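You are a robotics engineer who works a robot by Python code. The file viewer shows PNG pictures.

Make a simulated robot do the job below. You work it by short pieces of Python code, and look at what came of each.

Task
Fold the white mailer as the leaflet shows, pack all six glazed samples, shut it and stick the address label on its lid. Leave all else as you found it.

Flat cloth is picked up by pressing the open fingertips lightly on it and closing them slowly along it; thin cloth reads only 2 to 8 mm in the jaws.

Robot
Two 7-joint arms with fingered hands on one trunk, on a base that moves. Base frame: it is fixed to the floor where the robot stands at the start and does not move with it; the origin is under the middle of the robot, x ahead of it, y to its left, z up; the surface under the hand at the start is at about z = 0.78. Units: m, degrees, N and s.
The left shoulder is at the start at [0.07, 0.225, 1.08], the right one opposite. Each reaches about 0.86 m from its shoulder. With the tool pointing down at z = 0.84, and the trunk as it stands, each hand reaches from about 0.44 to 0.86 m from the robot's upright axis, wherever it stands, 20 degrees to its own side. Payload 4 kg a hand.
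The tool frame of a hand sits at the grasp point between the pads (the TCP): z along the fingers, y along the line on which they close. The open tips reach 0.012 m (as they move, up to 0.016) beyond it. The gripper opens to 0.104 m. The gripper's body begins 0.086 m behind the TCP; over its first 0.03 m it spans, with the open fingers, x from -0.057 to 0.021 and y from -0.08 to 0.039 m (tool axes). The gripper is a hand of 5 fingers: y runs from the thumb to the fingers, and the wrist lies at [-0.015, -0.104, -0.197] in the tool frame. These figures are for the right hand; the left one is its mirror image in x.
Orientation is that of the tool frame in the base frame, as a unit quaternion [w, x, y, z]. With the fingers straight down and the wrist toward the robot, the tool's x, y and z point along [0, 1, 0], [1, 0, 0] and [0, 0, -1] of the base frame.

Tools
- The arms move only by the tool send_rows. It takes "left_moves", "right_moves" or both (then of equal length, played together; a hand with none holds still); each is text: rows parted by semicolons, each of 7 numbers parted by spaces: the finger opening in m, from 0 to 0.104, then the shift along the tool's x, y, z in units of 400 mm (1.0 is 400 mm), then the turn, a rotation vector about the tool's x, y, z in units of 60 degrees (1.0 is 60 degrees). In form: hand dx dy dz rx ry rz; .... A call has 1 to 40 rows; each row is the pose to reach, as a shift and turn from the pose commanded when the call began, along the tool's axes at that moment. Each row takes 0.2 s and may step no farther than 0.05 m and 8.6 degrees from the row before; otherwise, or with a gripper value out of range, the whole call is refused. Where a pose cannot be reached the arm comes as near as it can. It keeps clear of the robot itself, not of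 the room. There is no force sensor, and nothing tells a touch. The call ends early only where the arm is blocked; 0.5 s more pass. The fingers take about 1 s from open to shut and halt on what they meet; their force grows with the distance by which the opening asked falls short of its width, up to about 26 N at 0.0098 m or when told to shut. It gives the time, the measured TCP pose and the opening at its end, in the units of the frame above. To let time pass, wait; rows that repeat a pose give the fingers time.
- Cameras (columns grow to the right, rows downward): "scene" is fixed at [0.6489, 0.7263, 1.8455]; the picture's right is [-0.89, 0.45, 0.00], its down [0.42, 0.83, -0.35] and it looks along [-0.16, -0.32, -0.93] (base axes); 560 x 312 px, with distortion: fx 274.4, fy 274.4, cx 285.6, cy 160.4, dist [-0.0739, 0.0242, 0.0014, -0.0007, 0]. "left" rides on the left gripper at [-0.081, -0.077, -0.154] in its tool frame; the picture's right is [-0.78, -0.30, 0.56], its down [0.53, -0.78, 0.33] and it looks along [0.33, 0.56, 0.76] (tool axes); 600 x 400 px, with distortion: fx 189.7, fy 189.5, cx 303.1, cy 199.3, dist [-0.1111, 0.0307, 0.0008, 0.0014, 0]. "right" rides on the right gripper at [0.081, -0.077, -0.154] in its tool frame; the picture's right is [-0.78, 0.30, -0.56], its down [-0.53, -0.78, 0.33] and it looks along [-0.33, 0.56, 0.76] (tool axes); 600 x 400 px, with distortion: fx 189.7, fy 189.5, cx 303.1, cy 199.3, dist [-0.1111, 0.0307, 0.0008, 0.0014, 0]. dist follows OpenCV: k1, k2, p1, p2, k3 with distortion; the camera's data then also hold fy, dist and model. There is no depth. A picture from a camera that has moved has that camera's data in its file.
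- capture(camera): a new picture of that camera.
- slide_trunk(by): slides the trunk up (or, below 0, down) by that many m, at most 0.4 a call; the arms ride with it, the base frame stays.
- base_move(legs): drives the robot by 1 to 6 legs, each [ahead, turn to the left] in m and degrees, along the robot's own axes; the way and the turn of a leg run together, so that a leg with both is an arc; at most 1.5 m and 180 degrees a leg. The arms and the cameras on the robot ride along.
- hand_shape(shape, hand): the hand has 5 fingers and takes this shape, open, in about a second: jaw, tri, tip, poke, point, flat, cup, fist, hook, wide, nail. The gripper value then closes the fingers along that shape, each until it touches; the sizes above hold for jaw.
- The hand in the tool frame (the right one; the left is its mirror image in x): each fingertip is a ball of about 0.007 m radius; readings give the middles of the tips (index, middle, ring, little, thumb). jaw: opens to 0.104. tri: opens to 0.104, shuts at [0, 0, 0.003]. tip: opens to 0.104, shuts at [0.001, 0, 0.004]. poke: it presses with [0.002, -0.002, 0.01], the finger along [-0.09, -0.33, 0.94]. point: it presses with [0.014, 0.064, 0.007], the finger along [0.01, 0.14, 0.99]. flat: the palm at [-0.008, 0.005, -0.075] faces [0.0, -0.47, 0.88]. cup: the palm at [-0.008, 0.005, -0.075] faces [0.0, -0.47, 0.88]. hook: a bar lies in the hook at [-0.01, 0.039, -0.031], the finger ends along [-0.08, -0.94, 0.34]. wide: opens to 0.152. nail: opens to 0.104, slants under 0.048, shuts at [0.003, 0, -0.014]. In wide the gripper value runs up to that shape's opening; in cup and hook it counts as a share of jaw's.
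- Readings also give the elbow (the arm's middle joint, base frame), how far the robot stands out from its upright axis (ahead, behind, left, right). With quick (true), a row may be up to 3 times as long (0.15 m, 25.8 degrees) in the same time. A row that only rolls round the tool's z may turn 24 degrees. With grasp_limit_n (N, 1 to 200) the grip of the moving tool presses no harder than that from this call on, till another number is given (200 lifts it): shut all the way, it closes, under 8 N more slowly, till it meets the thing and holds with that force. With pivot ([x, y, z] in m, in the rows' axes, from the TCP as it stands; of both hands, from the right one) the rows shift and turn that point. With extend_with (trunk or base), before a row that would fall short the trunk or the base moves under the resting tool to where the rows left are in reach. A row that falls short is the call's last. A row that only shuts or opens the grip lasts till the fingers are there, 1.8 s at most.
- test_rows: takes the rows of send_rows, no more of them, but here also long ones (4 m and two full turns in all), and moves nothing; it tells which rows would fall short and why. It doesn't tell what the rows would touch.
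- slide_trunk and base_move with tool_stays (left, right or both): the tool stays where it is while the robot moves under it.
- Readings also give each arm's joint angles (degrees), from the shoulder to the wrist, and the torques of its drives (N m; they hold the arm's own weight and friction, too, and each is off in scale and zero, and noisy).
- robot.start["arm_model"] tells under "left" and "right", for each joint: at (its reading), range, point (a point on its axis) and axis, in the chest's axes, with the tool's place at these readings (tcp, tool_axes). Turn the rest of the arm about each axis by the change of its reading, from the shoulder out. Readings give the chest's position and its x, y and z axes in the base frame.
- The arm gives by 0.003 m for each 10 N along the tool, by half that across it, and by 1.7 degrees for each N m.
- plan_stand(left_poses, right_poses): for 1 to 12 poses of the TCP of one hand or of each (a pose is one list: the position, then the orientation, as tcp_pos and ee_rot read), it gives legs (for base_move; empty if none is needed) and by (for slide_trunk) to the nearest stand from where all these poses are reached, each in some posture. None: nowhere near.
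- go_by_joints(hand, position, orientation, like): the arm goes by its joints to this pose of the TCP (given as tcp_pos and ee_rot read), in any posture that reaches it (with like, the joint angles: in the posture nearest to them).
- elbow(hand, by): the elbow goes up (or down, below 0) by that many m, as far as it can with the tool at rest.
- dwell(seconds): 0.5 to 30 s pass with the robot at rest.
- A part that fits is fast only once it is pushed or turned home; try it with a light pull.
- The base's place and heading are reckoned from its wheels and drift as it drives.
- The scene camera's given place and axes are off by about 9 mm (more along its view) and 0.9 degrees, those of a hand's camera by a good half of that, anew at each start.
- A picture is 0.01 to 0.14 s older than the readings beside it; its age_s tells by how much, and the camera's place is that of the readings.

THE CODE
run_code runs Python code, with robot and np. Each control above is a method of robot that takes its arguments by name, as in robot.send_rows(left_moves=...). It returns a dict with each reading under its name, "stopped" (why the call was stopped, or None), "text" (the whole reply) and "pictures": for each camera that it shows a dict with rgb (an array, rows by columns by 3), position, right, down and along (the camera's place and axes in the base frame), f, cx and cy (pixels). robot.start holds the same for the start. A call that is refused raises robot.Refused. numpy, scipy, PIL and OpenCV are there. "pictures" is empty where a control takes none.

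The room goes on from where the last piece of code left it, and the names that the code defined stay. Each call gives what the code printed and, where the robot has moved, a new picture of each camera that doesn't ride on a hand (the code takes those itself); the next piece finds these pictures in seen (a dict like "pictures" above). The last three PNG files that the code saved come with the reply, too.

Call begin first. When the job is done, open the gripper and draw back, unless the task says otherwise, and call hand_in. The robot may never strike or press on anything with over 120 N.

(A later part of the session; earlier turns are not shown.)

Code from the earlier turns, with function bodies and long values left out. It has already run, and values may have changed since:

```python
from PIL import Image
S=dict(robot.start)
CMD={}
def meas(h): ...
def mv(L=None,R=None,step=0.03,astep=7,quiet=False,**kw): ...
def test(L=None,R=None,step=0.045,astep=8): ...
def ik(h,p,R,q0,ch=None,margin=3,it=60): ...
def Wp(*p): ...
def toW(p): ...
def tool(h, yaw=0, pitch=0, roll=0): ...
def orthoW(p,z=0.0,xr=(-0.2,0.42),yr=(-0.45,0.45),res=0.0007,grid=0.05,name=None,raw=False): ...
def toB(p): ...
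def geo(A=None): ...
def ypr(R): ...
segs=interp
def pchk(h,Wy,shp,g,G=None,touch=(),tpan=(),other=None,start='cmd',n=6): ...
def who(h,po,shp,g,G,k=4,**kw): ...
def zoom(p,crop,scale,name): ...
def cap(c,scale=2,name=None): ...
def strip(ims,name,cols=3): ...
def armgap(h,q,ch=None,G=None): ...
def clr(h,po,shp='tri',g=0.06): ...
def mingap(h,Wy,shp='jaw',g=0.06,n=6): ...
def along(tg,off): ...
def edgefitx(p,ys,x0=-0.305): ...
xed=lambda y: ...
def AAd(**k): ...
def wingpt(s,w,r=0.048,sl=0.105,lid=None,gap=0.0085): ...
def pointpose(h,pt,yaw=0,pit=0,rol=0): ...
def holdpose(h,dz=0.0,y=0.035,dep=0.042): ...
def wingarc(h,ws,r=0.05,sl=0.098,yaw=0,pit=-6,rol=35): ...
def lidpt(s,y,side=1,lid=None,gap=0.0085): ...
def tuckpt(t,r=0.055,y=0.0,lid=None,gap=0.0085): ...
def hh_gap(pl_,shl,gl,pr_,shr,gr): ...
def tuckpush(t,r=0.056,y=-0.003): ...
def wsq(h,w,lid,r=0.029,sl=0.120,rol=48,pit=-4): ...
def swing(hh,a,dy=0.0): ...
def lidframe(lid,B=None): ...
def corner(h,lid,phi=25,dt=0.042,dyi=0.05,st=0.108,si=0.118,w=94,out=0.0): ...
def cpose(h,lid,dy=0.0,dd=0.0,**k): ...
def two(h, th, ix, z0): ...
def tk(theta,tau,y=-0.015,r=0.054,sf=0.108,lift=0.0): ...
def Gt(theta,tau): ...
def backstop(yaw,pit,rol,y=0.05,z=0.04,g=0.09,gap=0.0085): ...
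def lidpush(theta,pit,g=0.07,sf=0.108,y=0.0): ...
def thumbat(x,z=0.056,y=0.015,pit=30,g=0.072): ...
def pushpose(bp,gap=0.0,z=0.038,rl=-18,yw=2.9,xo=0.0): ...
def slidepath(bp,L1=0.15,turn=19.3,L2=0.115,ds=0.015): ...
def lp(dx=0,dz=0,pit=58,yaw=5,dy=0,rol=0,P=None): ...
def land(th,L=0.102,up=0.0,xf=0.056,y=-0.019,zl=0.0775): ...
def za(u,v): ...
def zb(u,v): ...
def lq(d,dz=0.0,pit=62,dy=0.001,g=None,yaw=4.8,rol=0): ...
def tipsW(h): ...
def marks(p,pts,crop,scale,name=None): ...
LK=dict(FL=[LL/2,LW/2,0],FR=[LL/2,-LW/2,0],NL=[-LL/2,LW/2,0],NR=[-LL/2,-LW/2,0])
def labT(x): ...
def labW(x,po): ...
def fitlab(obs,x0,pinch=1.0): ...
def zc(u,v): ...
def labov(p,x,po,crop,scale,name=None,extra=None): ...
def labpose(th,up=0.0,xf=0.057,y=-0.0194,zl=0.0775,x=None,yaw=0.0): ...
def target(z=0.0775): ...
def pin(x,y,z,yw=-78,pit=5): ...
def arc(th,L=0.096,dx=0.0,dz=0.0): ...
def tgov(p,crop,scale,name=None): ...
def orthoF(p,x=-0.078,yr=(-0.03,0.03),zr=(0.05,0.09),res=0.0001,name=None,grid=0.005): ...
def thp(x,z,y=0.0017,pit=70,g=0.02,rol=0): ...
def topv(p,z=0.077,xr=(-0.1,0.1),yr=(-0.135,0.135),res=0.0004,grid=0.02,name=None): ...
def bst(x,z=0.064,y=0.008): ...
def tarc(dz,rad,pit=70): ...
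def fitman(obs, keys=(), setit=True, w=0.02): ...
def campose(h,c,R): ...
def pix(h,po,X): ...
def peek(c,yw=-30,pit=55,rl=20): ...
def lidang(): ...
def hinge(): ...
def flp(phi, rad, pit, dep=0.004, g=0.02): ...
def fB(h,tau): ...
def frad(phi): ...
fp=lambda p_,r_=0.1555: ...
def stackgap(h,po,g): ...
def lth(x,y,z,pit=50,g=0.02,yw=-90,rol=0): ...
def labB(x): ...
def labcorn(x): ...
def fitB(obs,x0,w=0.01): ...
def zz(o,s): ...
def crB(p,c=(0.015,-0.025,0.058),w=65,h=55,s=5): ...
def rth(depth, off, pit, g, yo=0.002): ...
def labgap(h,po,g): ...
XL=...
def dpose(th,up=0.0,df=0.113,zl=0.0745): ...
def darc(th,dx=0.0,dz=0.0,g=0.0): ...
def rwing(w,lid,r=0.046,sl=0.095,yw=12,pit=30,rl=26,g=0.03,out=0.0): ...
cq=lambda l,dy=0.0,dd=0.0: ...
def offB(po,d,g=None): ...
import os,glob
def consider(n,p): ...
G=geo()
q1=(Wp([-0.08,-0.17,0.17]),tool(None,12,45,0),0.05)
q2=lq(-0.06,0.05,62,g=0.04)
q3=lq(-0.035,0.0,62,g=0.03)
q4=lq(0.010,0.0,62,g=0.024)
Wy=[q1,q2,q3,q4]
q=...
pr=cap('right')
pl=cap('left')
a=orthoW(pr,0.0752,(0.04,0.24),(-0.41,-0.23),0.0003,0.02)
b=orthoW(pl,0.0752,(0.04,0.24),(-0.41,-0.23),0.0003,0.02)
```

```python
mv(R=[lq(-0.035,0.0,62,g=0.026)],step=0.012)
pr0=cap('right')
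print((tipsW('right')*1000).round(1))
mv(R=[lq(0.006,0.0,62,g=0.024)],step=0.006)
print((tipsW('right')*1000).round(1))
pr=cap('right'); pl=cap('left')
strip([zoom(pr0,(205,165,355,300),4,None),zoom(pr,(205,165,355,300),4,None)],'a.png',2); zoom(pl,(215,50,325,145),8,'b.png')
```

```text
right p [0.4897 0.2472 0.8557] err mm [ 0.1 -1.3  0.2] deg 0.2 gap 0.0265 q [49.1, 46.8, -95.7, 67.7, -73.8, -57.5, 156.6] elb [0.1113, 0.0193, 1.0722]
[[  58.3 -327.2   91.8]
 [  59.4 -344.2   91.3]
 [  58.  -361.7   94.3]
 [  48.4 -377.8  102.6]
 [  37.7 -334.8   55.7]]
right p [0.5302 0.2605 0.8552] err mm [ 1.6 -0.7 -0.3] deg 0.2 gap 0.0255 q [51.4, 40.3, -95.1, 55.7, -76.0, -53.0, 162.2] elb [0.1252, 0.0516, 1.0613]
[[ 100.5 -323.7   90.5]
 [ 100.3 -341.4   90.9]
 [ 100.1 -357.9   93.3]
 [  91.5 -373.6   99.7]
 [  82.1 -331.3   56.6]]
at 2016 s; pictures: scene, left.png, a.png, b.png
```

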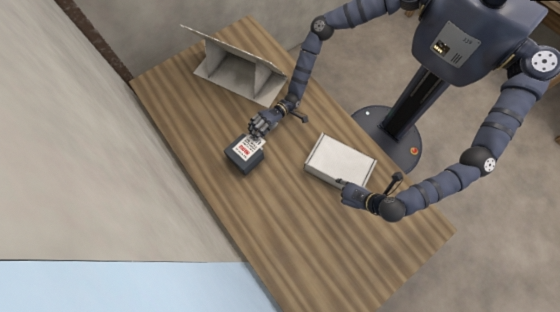

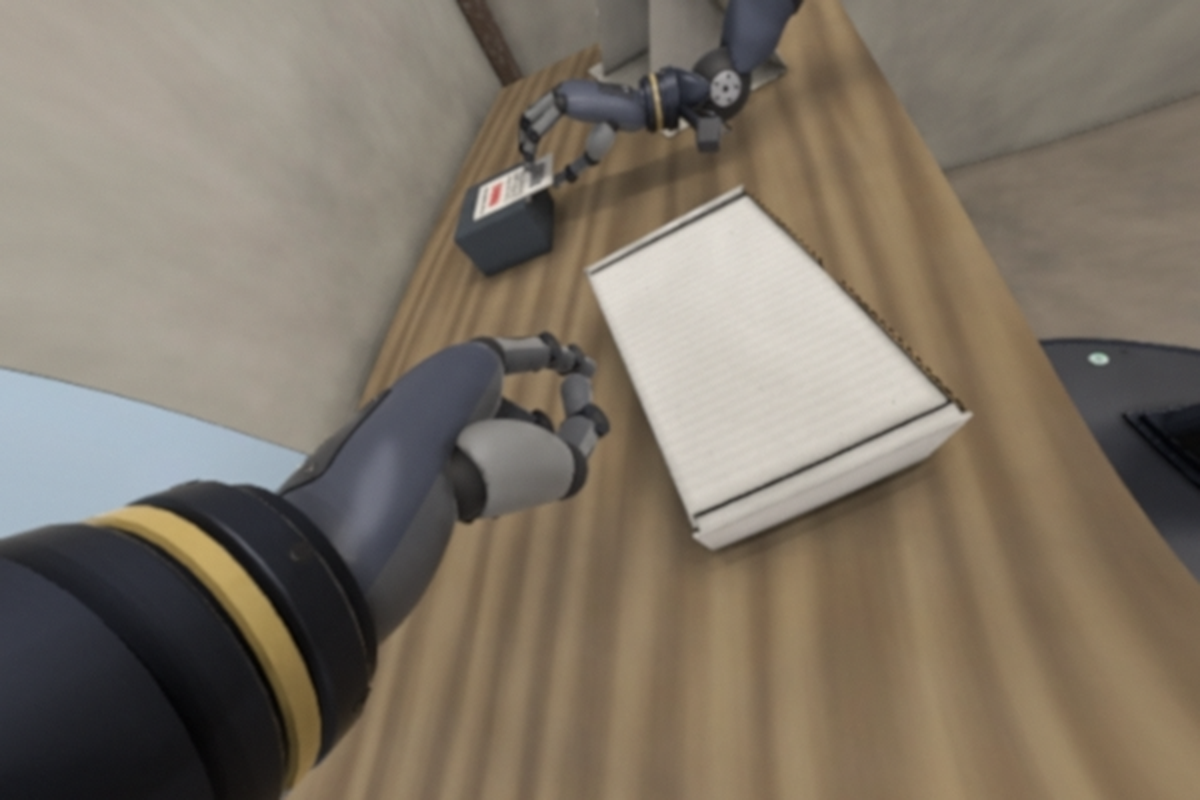

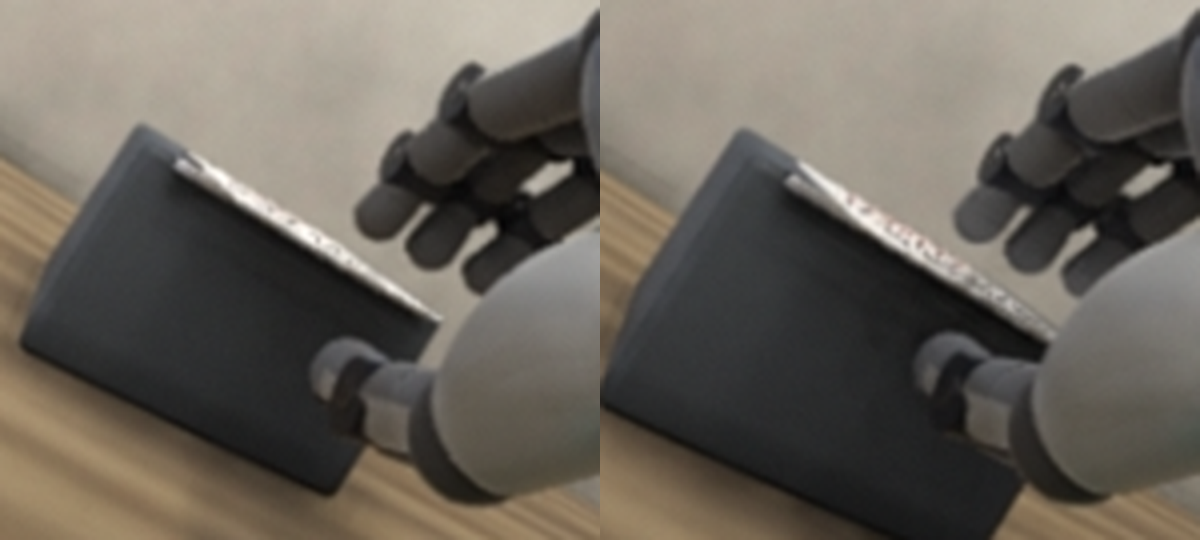

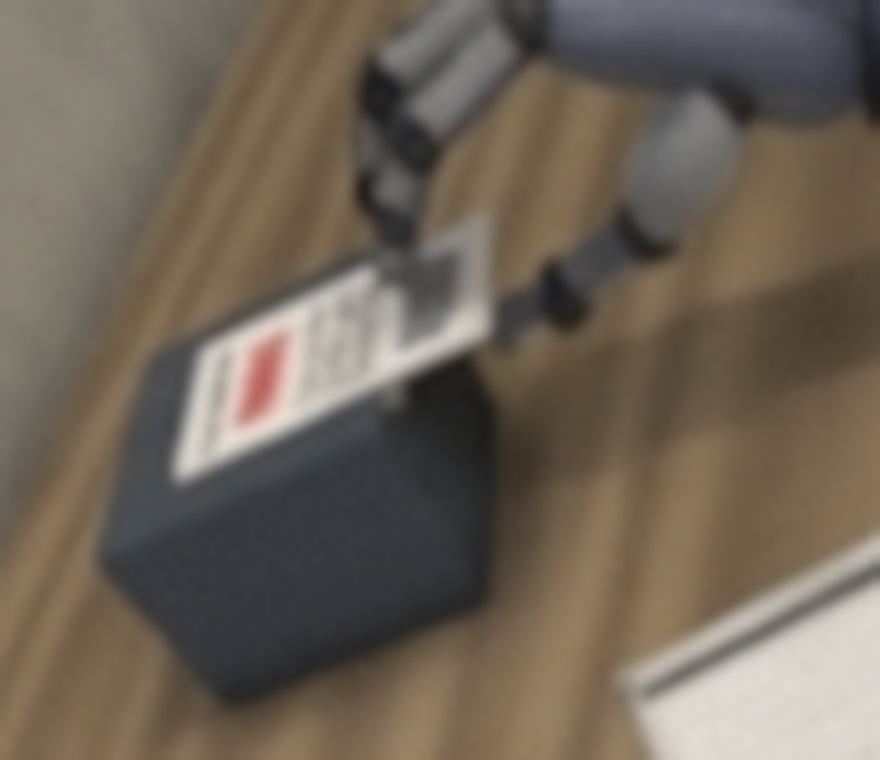

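```python
mv(R=[lq(0.007,0.003,62,g=0.018)],step=0.003)
print((tipsW('right')*1000).round(1))
mv(R=[lq(0.007,0.003,62,g=0.008)],step=0.003,grasp_limit_n=9)
mv(R=[lq(0.007,0.003,62,g=0.0)],step=0.003,grasp_limit_n=9)
mv(R=[lq(0.007,0.003,62,g=0.0)],step=0.003,grasp_limit_n=9)
print((tipsW('right')*1000).round(1))
pr=cap('right'); pl=cap('left')
strip([zoom(pr,(205,165,355,300),4,None),zoom(pl,(215,45,335,153),5,None)],'a.png',2)
```

```text
right p [0.5299 0.2593 0.8578] err mm [ 0.4 -2.2 -0.7] deg 0.2 gap 0.0186 q [51.5, 40.8, -94.9, 56.5, -75.7, -52.8, 161.6] elb [0.1244, 0.0502, 1.0653]
[[  97.5 -324.6   88.8]
 [  99.6 -341.    90.1]
 [  97.6 -358.9   92.4]
 [  89.4 -374.6   99.6]
 [  82.9 -330.9   66.4]]
right p [0.5299 0.2593 0.8577] err mm [ 0.4 -2.2 -0.8] deg 0.2 gap 0.0061 q [51.5, 40.7, -94.9, 56.5, -75.7, -52.9, 161.6] elb [0.1244, 0.0502, 1.0653]
right p [0.5292 0.259  0.8594] err mm [-0.3 -2.5  0.9] deg 0.3 gap 0.0001 q [51.5, 40.7, -94.9, 56.4, -75.8, -53.0, 161.6] elb [0.1249, 0.0534, 1.0647]
right p [0.5292 0.2592 0.8594] err mm [-0.3 -2.3  0.9] deg 0.2 gap 0.0001 q [51.5, 40.7, -94.9, 56.4, -75.9, -53.1, 161.7] elb [0.1255, 0.0529, 1.0648]
[[  92.7 -325.7   82.7]
 [  94.3 -342.8   83. ]
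 [  90.3 -359.7   82.4]
 [  81.7 -376.    88.9]
 [  86.4 -332.2   74.1]]
at 2020 s; pictures: scene, right.png, left.png, a.png
```

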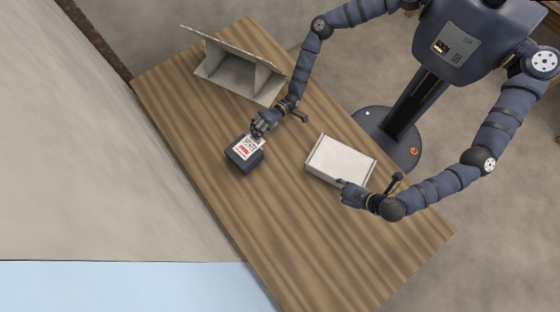

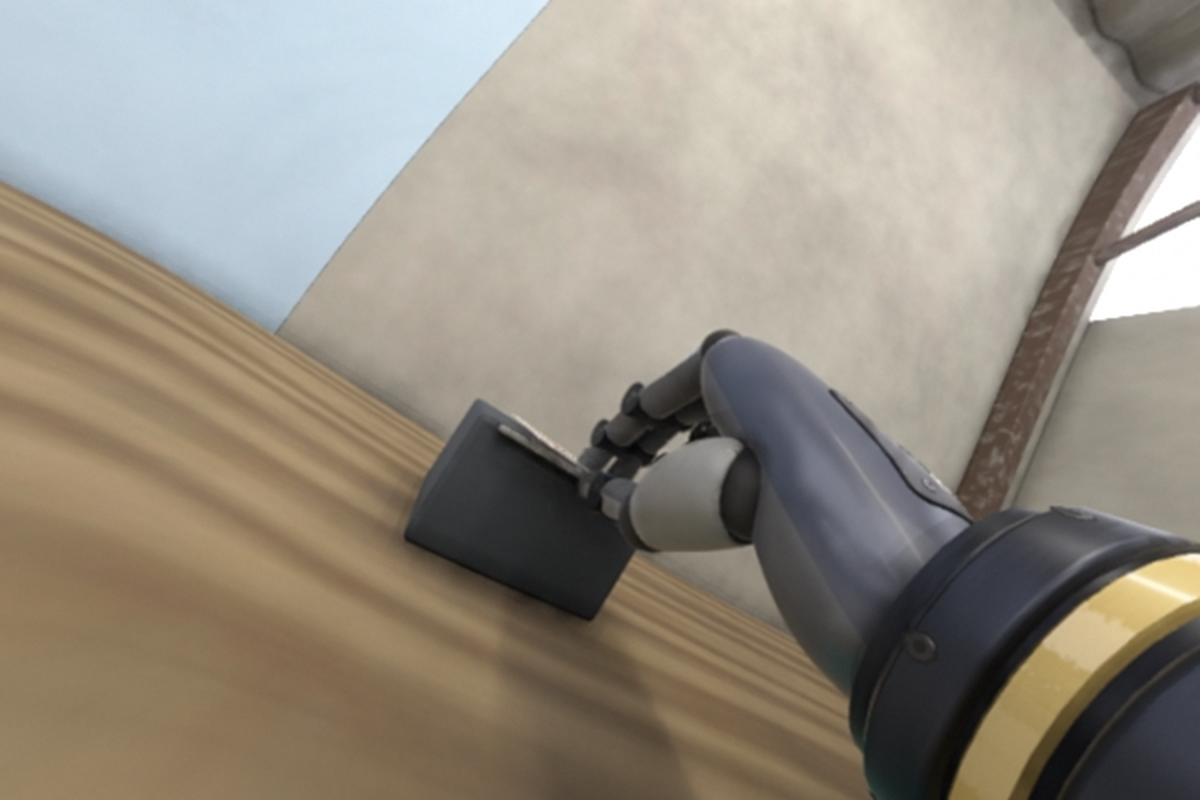

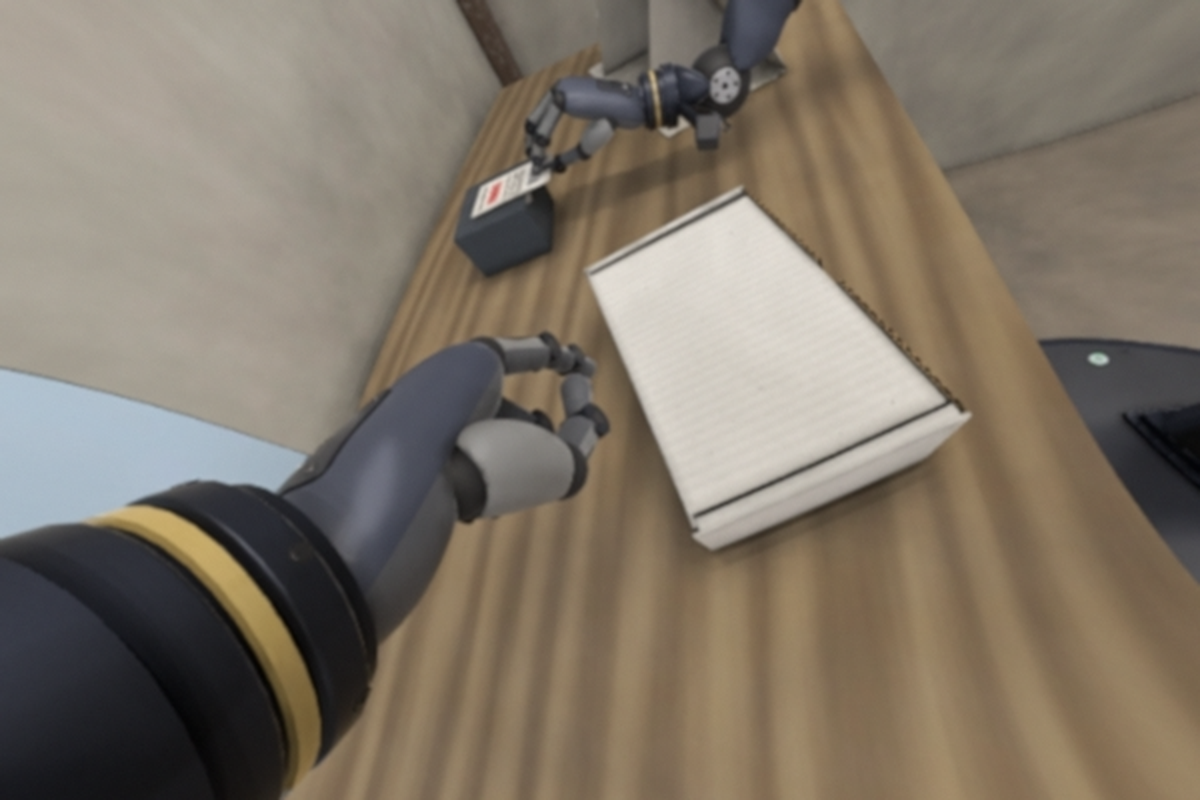

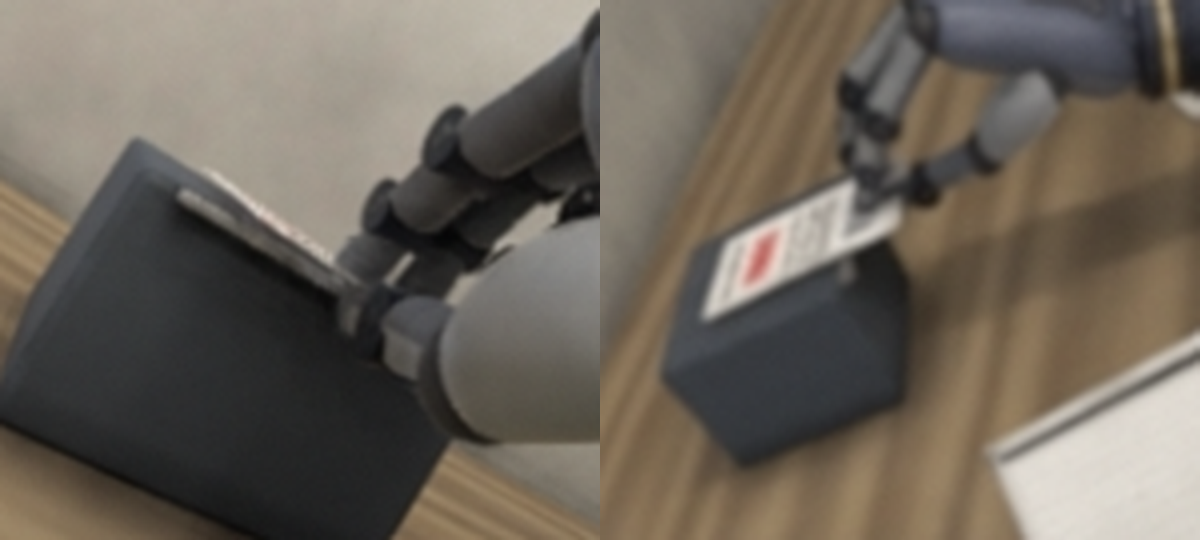

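```python
za=zoom(pl,(225,60,300,120),9,None)
def la_(a,L=0.104): a=np.radians(a); return lq(0.007+L*(1-np.cos(a)),0.003+L*np.sin(a),62,g=0.0)
mv(R=[la_(a) for a in (3,6,9)],step=0.004,grasp_limit_n=10)
print((tipsW('right')*1000).round(1))
pr=cap('right'); pl=cap('left')
strip([za,zoom(pl,(225,60,300,120),9,None)],'a.png',2); zoom(pr,(205,165,355,300),6,'b.png')
```

```text
right p [0.5309 0.2609 0.8737] err mm [ 0.2 -1.  -1.1] deg 0.3 gap 0.0001 q [52.5, 42.6, -94.0, 59.9, -74.6, -51.8, 159.1] elb [0.1221, 0.0455, 1.0719]
[[  94.7 -324.5   97.1]
 [  94.9 -341.1   95.8]
 [  92.9 -356.8   95. ]
 [  83.7 -374.7  103. ]
 [  88.8 -331.3   89. ]]
at 2021 s; pictures: scene, left.png, a.png, b.png
```

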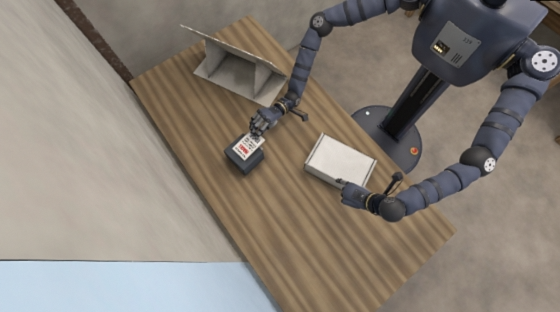

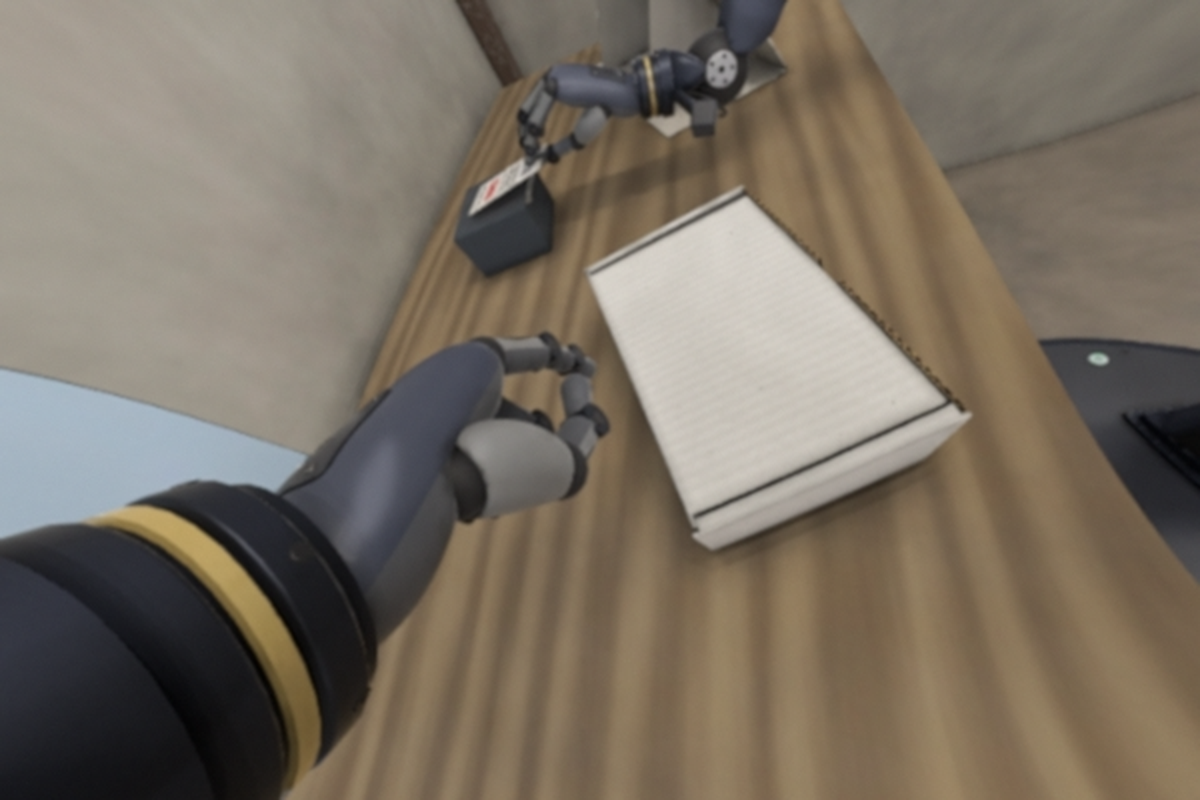

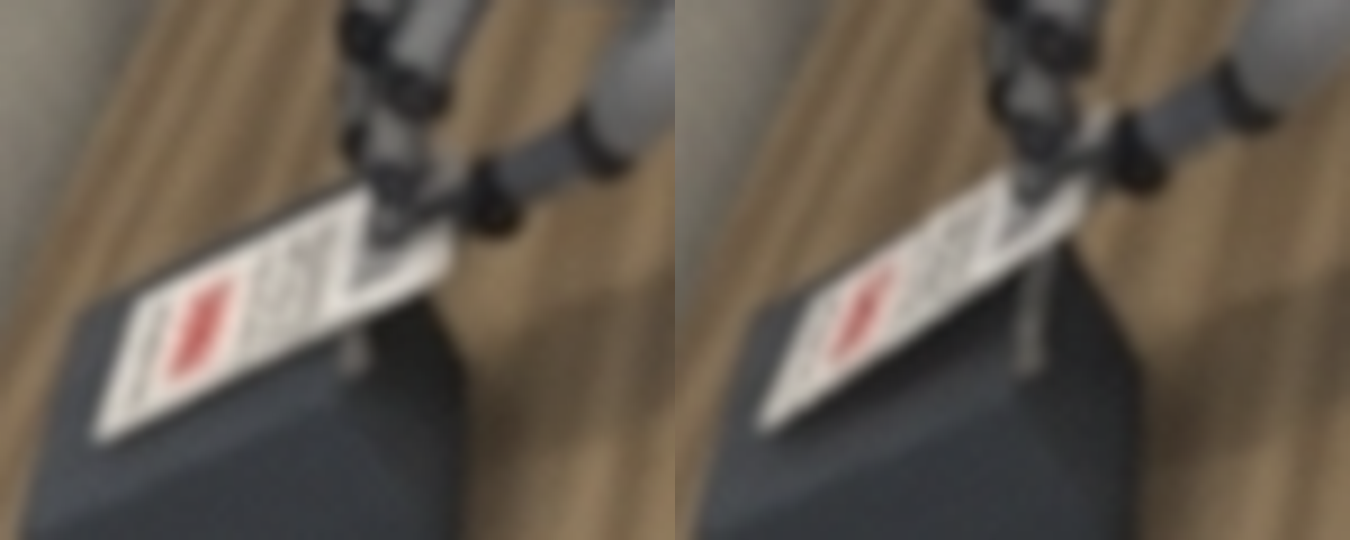

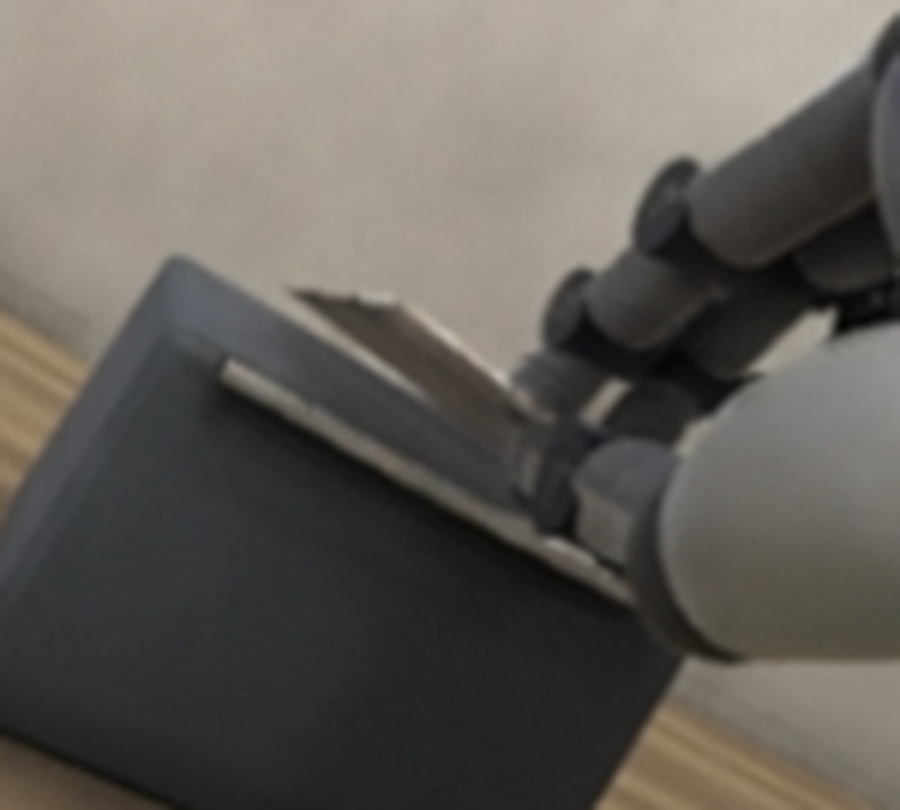

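```python
print((np.array(S['right_fingertips'])*1000).round(1))
mv(R=[la_(a) for a in (13,17,21,25,29,33)],step=0.005)
print((np.array(S['right_fingertips'])*1000).round(1))
pr=cap('right'); pl=cap('left')
zoom(pl,(215,30,315,120),9,'a.png'); zoom(pr,(205,185,355,320),4.5,'b.png')
```

```text
[[  5.4   5.8   3.8]
 [-11.2   4.2   3.3]
 [-26.7   2.    0.8]
 [-43.8   4.1 -12.3]
 [ -0.9  -4.3   1.9]]
right p [0.5452 0.2656 0.9151] err mm [-0.3 -1.1 -0. ] deg 0.2 gap 0.0001 q [55.8, 45.2, -91.8, 64.6, -71.8, -47.4, 154.7] elb [0.1282, 0.0338, 1.0899]
[[  4.7   5.9   3.6]
 [-11.    3.3   2.6]
 [-26.1  -0.5   0. ]
 [-42.9   3.7 -12.6]
 [  0.9  -3.3   2.9]]
at 2024 s; pictures: scene, left.png, a.png, b.png
```

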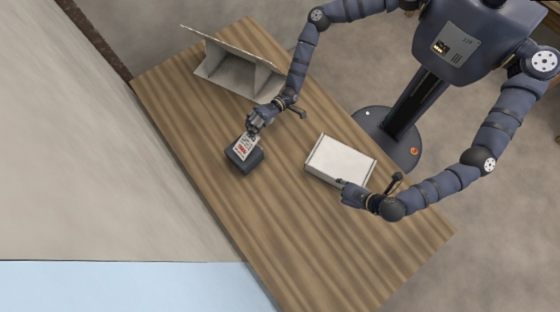

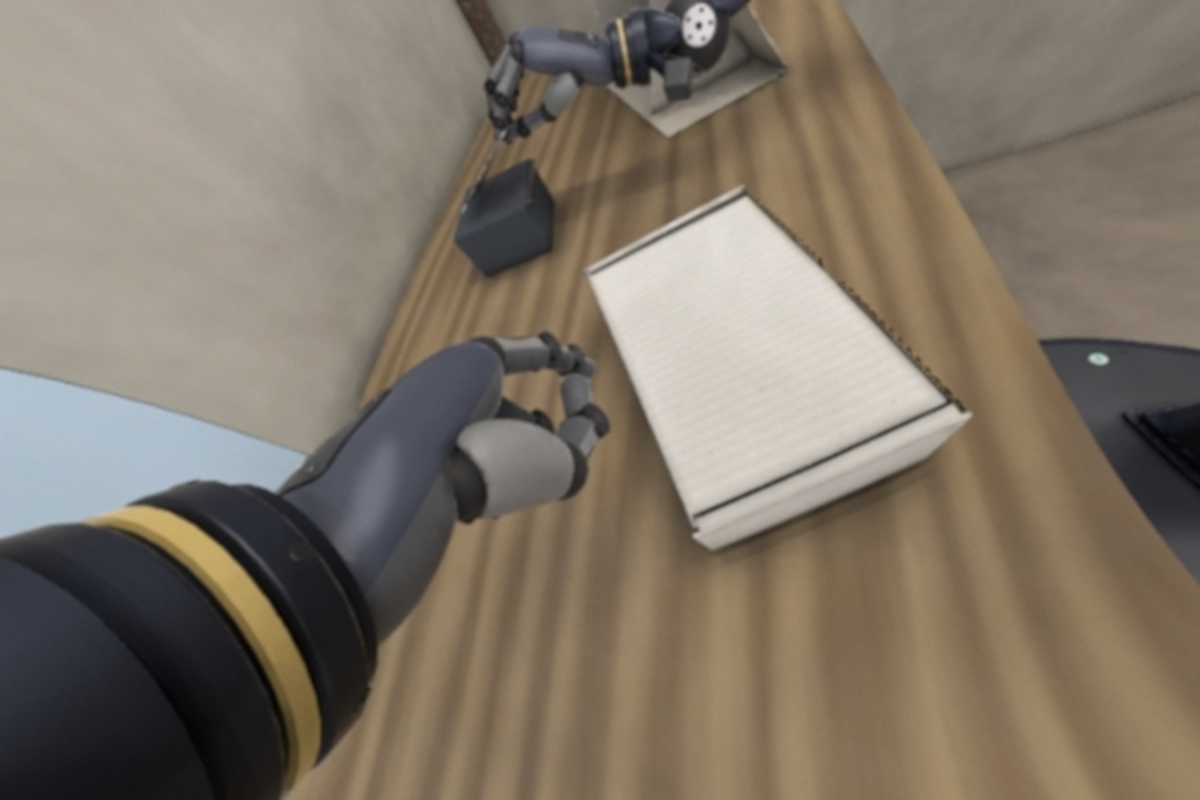

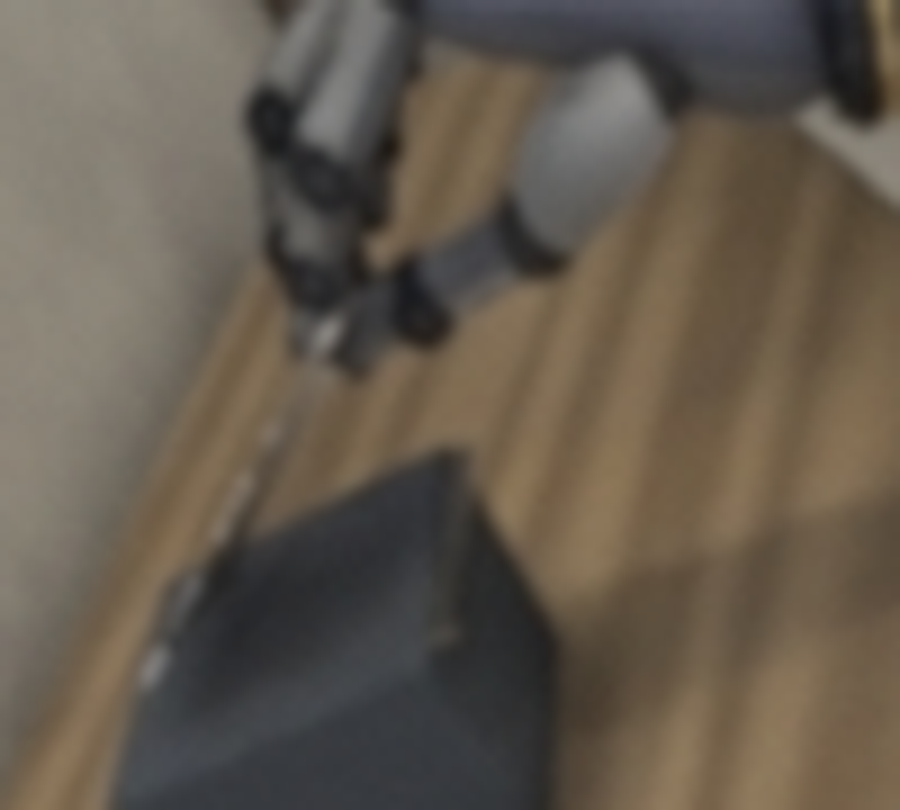

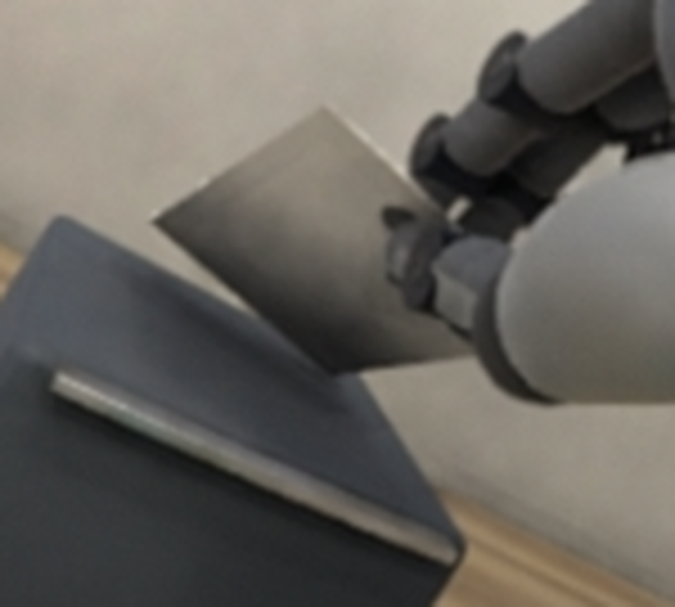

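```python
po=meas('right')
obs=[(pr,po,{'FL':zc(152,218),'NL':zc(324,104),'FR':zc(337,377)},[('FR','NR',zc(470,356)),('NL','NR',zc(440,212))])]
XL0=XL.copy()
X1=fitlab(obs,XL0)
c,Rl=labW(X1,po); print({k:(toW(c+Rl@np.array(v))*1000).round(1).tolist() for k,v in LK.items()})
a=labov(pr,X1,po,(205,185,355,320),4.5); b=labov(pl,X1,po,(200,30,300,120),6.75); strip([a,b],'a.png',2)
```

```text
x [-1.8 -0.1 47.3 12.3  1.1 -0.5] res [ 0.3  0.5 -0.  -0.2 -0.4 -0.5 -0.2  0.1  0.2]
pinch in label frame [-44.4   1.6   0.4]
{'FL': [197.1, -286.5, 91.6], 'FR': [194.7, -361.2, 77.8], 'NL': [96.9, -293.7, 147.7], 'NR': [94.6, -368.4, 133.8]}
at 2024 s; pictures: a.png
```

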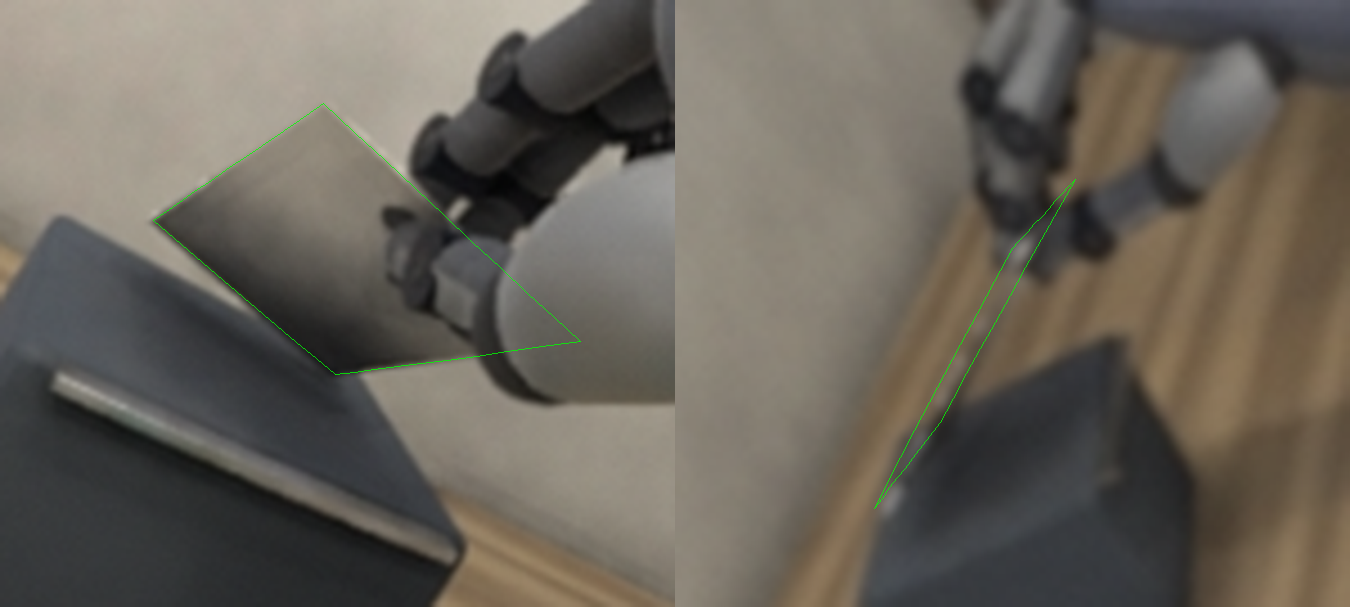

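```python
mv(R=[(CMD['right'][0]+np.array([0,0,0.015]),CMD['right'][1],0.0)],step=0.005,grasp_limit_n=6)
robot.dwell(seconds=3)
pr=cap('right'); po=meas('right')
print((np.array(S['right_fingertips'])*1000).round(1))
labov(pr,X1,po,(205,185,355,320),4.5,'a.png')
XL=X1.copy()
P29=labpose(29.3); print(np.round(ypr(P29[1]),1),(toB(P29[0])*1000).round(1))
for th in (29.3,20,13.5,10): 
    w=arc(th,L=0.102); print(th,(toB(w[0])*1000).round(1),who('right',w,'jaw',0.0,geo(),k=5))
```

```text
right p [0.546  0.2669 0.9301] err mm [ 0.5  0.2 -0. ] deg 0.2 gap 0.0001 q [57.6, 46.7, -92.6, 67.6, -69.3, -47.1, 152.5] elb [0.1317, 0.0295, 1.1004]
[[  5.9   5.    3.7]
 [-10.1   4.4   3. ]
 [-27.6   1.4   0.6]
 [-42.9   3.7 -12.6]
 [  0.   -3.2   1.7]]
[  6.4  61.2 -10.5] [-35.  -18.2 127.9]
29.3 [-35.  -18.2 127.9] {'t1': 37, 'ttip': 38, 't2': 38, 'itip': 48, 't0': 49}
20 [-41.9 -18.2 112.8] {'t1': 22, 'ttip': 23, 't2': 23, 'itip': 33, 'mtip': 36}
13.5 [-45.2 -18.2 101.8] {'t1': 10, 'ttip': 12, 't2': 12, 'itip': 22, 'mtip': 25}
10 [-46.5 -18.2  95.7] {'t1': 4, 'ttip': 6, 't2': 6, 'itip': 16, 'mtip': 19}
at 2028 s; pictures: scene, right.png, a.png
```

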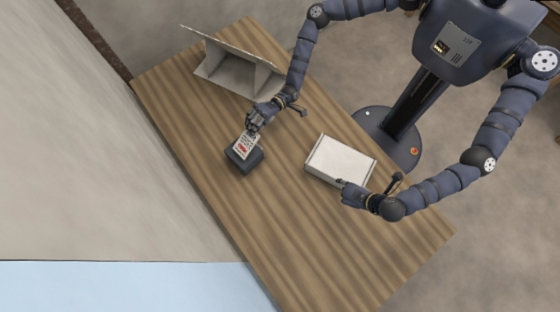

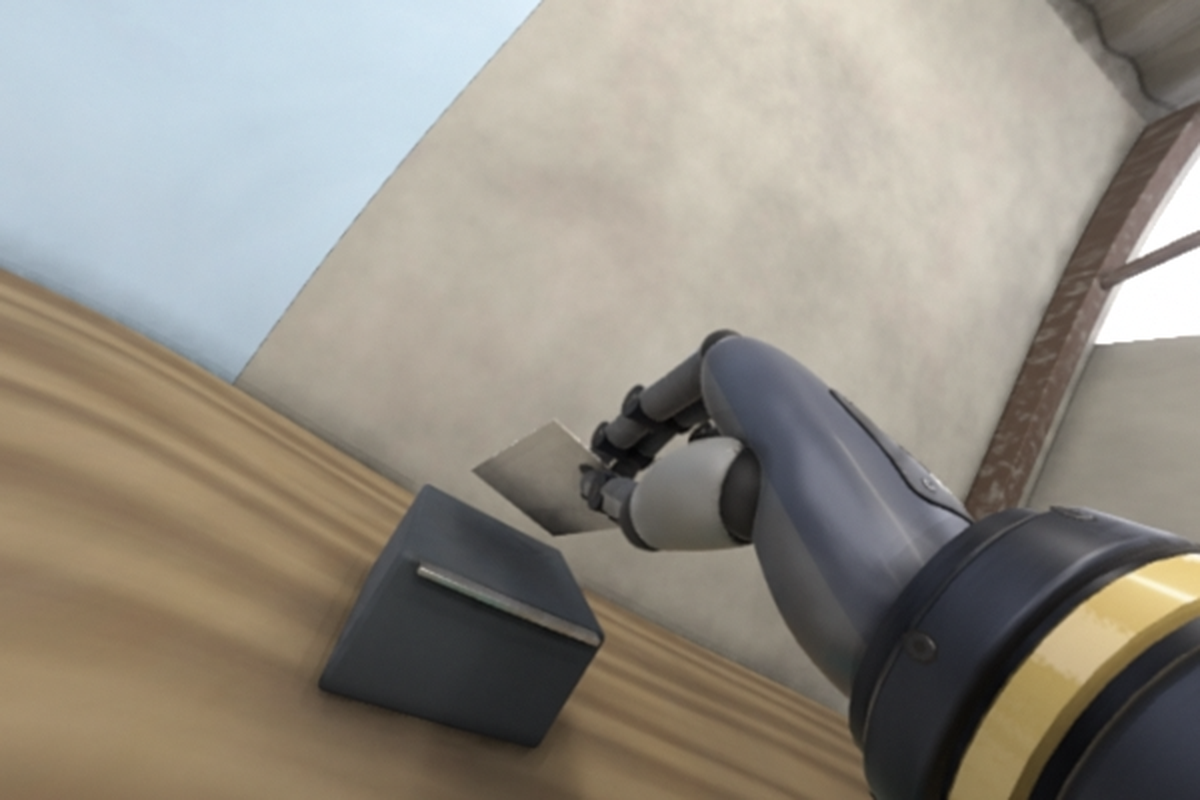

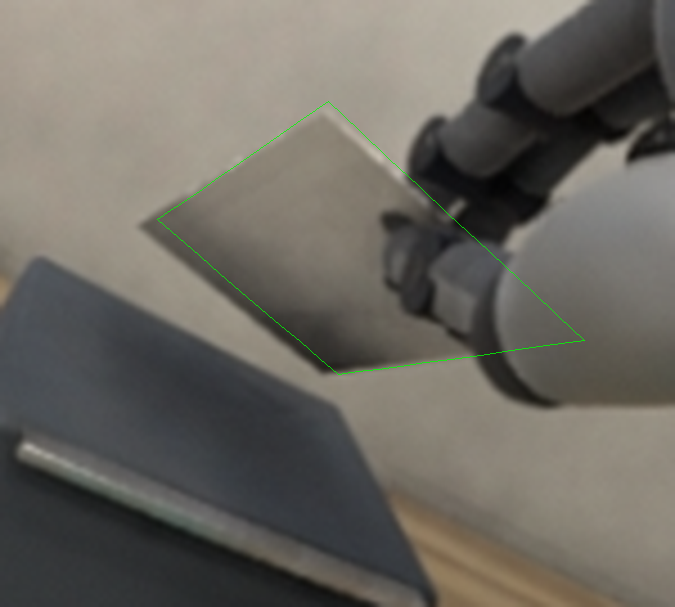

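```python
p1_=pr
robot.dwell(seconds=5)
pr=cap('right'); po=meas('right')
strip([zoom(p1_,(225,195,325,280),6.5,None),zoom(pr,(225,195,325,280),6.5,None)],'a.png',2)
print((np.array(S['right_fingertips'])*1000).round(1))
```

```text
[[  5.9   5.    3.7]
 [-10.1   4.4   3. ]
 [-27.6   1.4   0.6]
 [-42.9   3.7 -12.6]
 [  0.   -3.2   1.7]]
at 2033 s; pictures: scene, right.png, a.png
```

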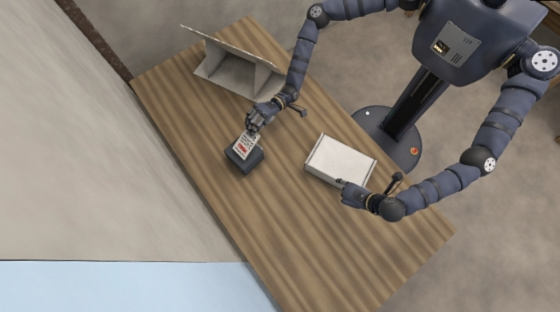

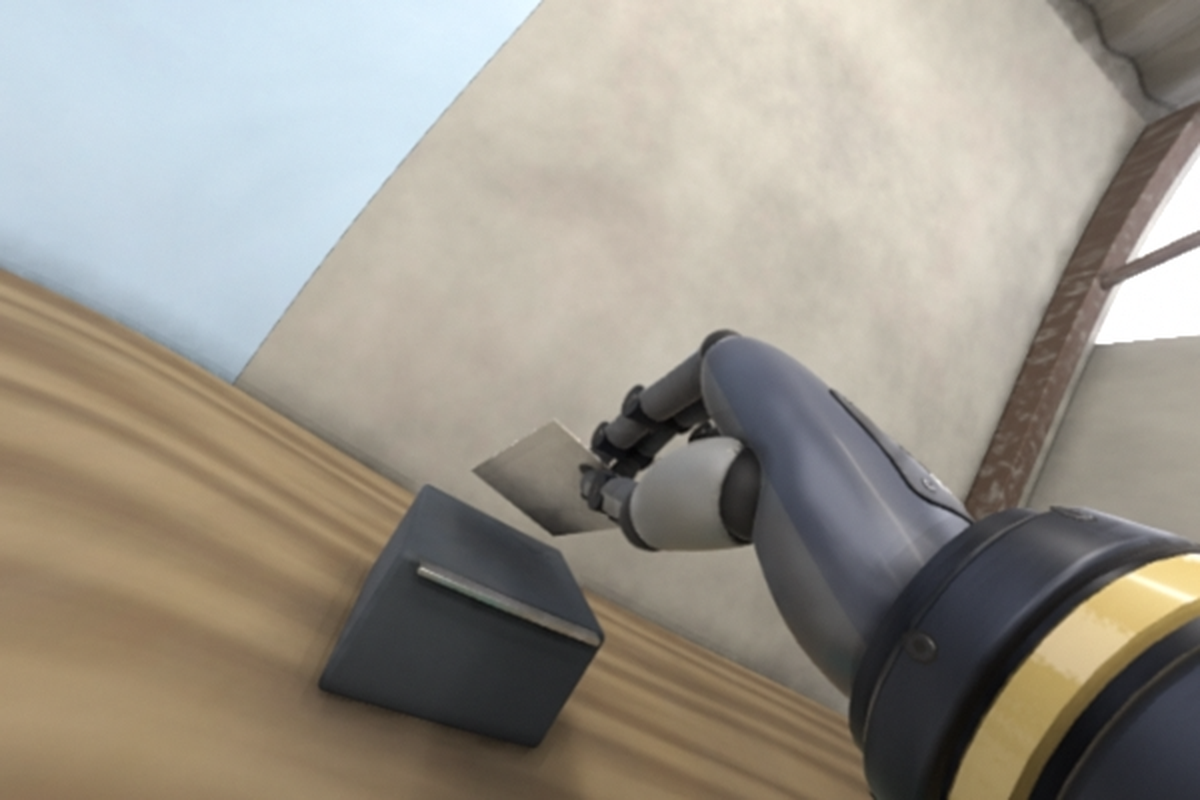

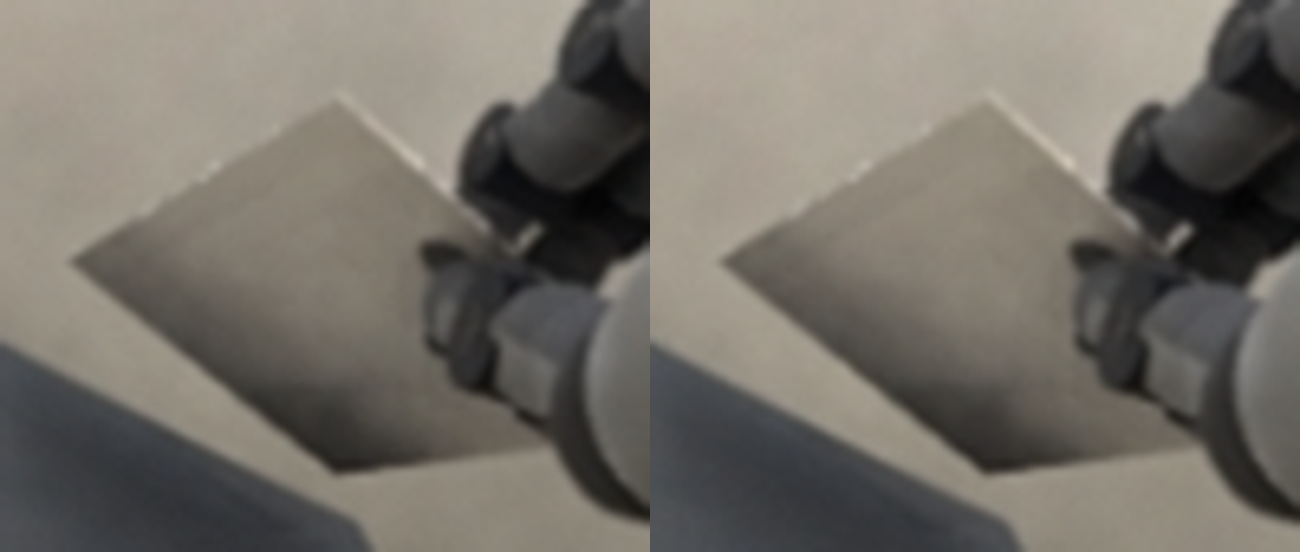

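```python
z2=zz((225,195),6.5)
obs=[(pr,po,{'FL':z2(68,260),'NL':z2(338,92),'FR':z2(336,476)},[('FR','NR',z2(530,449)),('NL','NR',z2(500,242))])]
XL=fitlab(obs,X1)
c,Rl=labW(XL,po); print('tilt',np.degrees(np.arcsin(-Rl[2,0])).round(1),'roll',np.degrees(np.arcsin(Rl[2,1])).round(1))
TH0=float(np.degrees(np.arcsin(-Rl[2,0])))
H1=labpose(TH0,up=0.03)+(0.0,); print(np.round(ypr(H1[1]),1))
c1=(Wp([0.07,-0.29,0.185]),CMD['right'][1],0.0)
c2=labpose(TH0,up=0.065,y=-0.12)+(0.0,)
Wy=[c1,c2,H1]
G=geo(); pchk('right',[w[:2] for w in Wy],'jaw',0.0,G)
q=np.array(S['right_joint angles'])
for seg in segs([w[:2] for w in Wy],4,CMD['right'][:2]):
    for p_ in seg:
        q,e=ik('right',p_[0],p_[1],q); c,Rl=labW(XL,p_); low=min(toW(c+Rl@np.array(v))[2] for v in LK.values())
    print(clr('right',p_,'jaw',0.0),armgap('right',q),round(e,4),q.round(0),round(low,3),hh_gap(CMD['left'],'point',0,p_,'jaw',0))
r=test(R=Wy+[labpose(TH0)+(0.0,)])
```

```text
x [-0.1 -1.3 50.5 10.5  2.7  1.6] res [ 0.2  0.1 -0.   0.1 -0.2  0.   0.1  0.1  0.2]
pinch in label frame [-47.6   1.7   0.4]
tilt 30.6 roll 9.9
[ 3.8 61.8 -9.9]
gaps ['wrist 59', 'wrist 97', 't1 70']
(303, 99, 102) {'leaf': 71, 'box': 139, 'low': 135, 'elb': [-0.37, -0.49, 0.33]} 0.0 [ 58.  52. -91.  85. -60. -51. 137.] 0.124 ('i2', 'cam', 243)
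(460, 210, 215) {'leaf': 175, 'box': 170, 'low': 150, 'elb': [-0.4, -0.51, 0.34]} 0.0 [ 55.  57. -98. 115. -66. -56. 117.] 0.143 ('i1', 'itip', 178)
(497, 260, 311) {'leaf': 180, 'box': 153, 'low': 115, 'elb': [-0.36, -0.45, 0.28]} 0.0 [ 49.  41. -99. 112. -63. -65. 105.] 0.108 ('i2', 'itip', 120)
11 rows: every row is in reach
right fingertips at the last pose, as now bent (base frame): [[0.268, 0.483, 0.913], [0.276, 0.47, 0.916], [0.282, 0.454, 0.917], [0.283, 0.437, 0.927], [0.267, 0.475, 0.907]]
at 2033 s; pictures: scene
```

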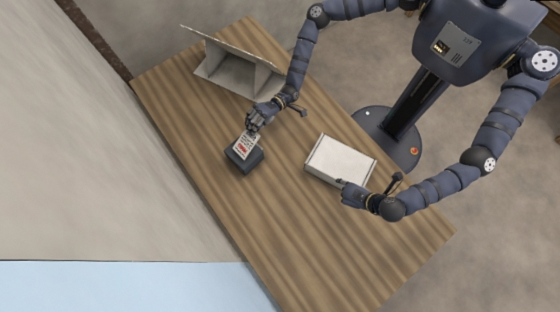

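```python
mv(R=Wy,step=0.014,astep=3)
pr=cap('right'); pl=cap('left'); po=meas('right')
labov(pr,XL,po,(205,185,355,320),4.5,'a.png')
labov(pl,XL,po,(270,30,520,300),4,'b.png',extra=target())
```

```text
right p [0.2659 0.4754 0.9417] err mm [-0.1 -1.1  0.2] deg 0.5 gap 0.0001 q [49.0, 41.5, -98.8, 112.1, -63.5, -65.5, 105.7] elb [0.1181, 0.047, 1.0595]
at 2039 s; pictures: scene, left.png, a.png, b.png
```

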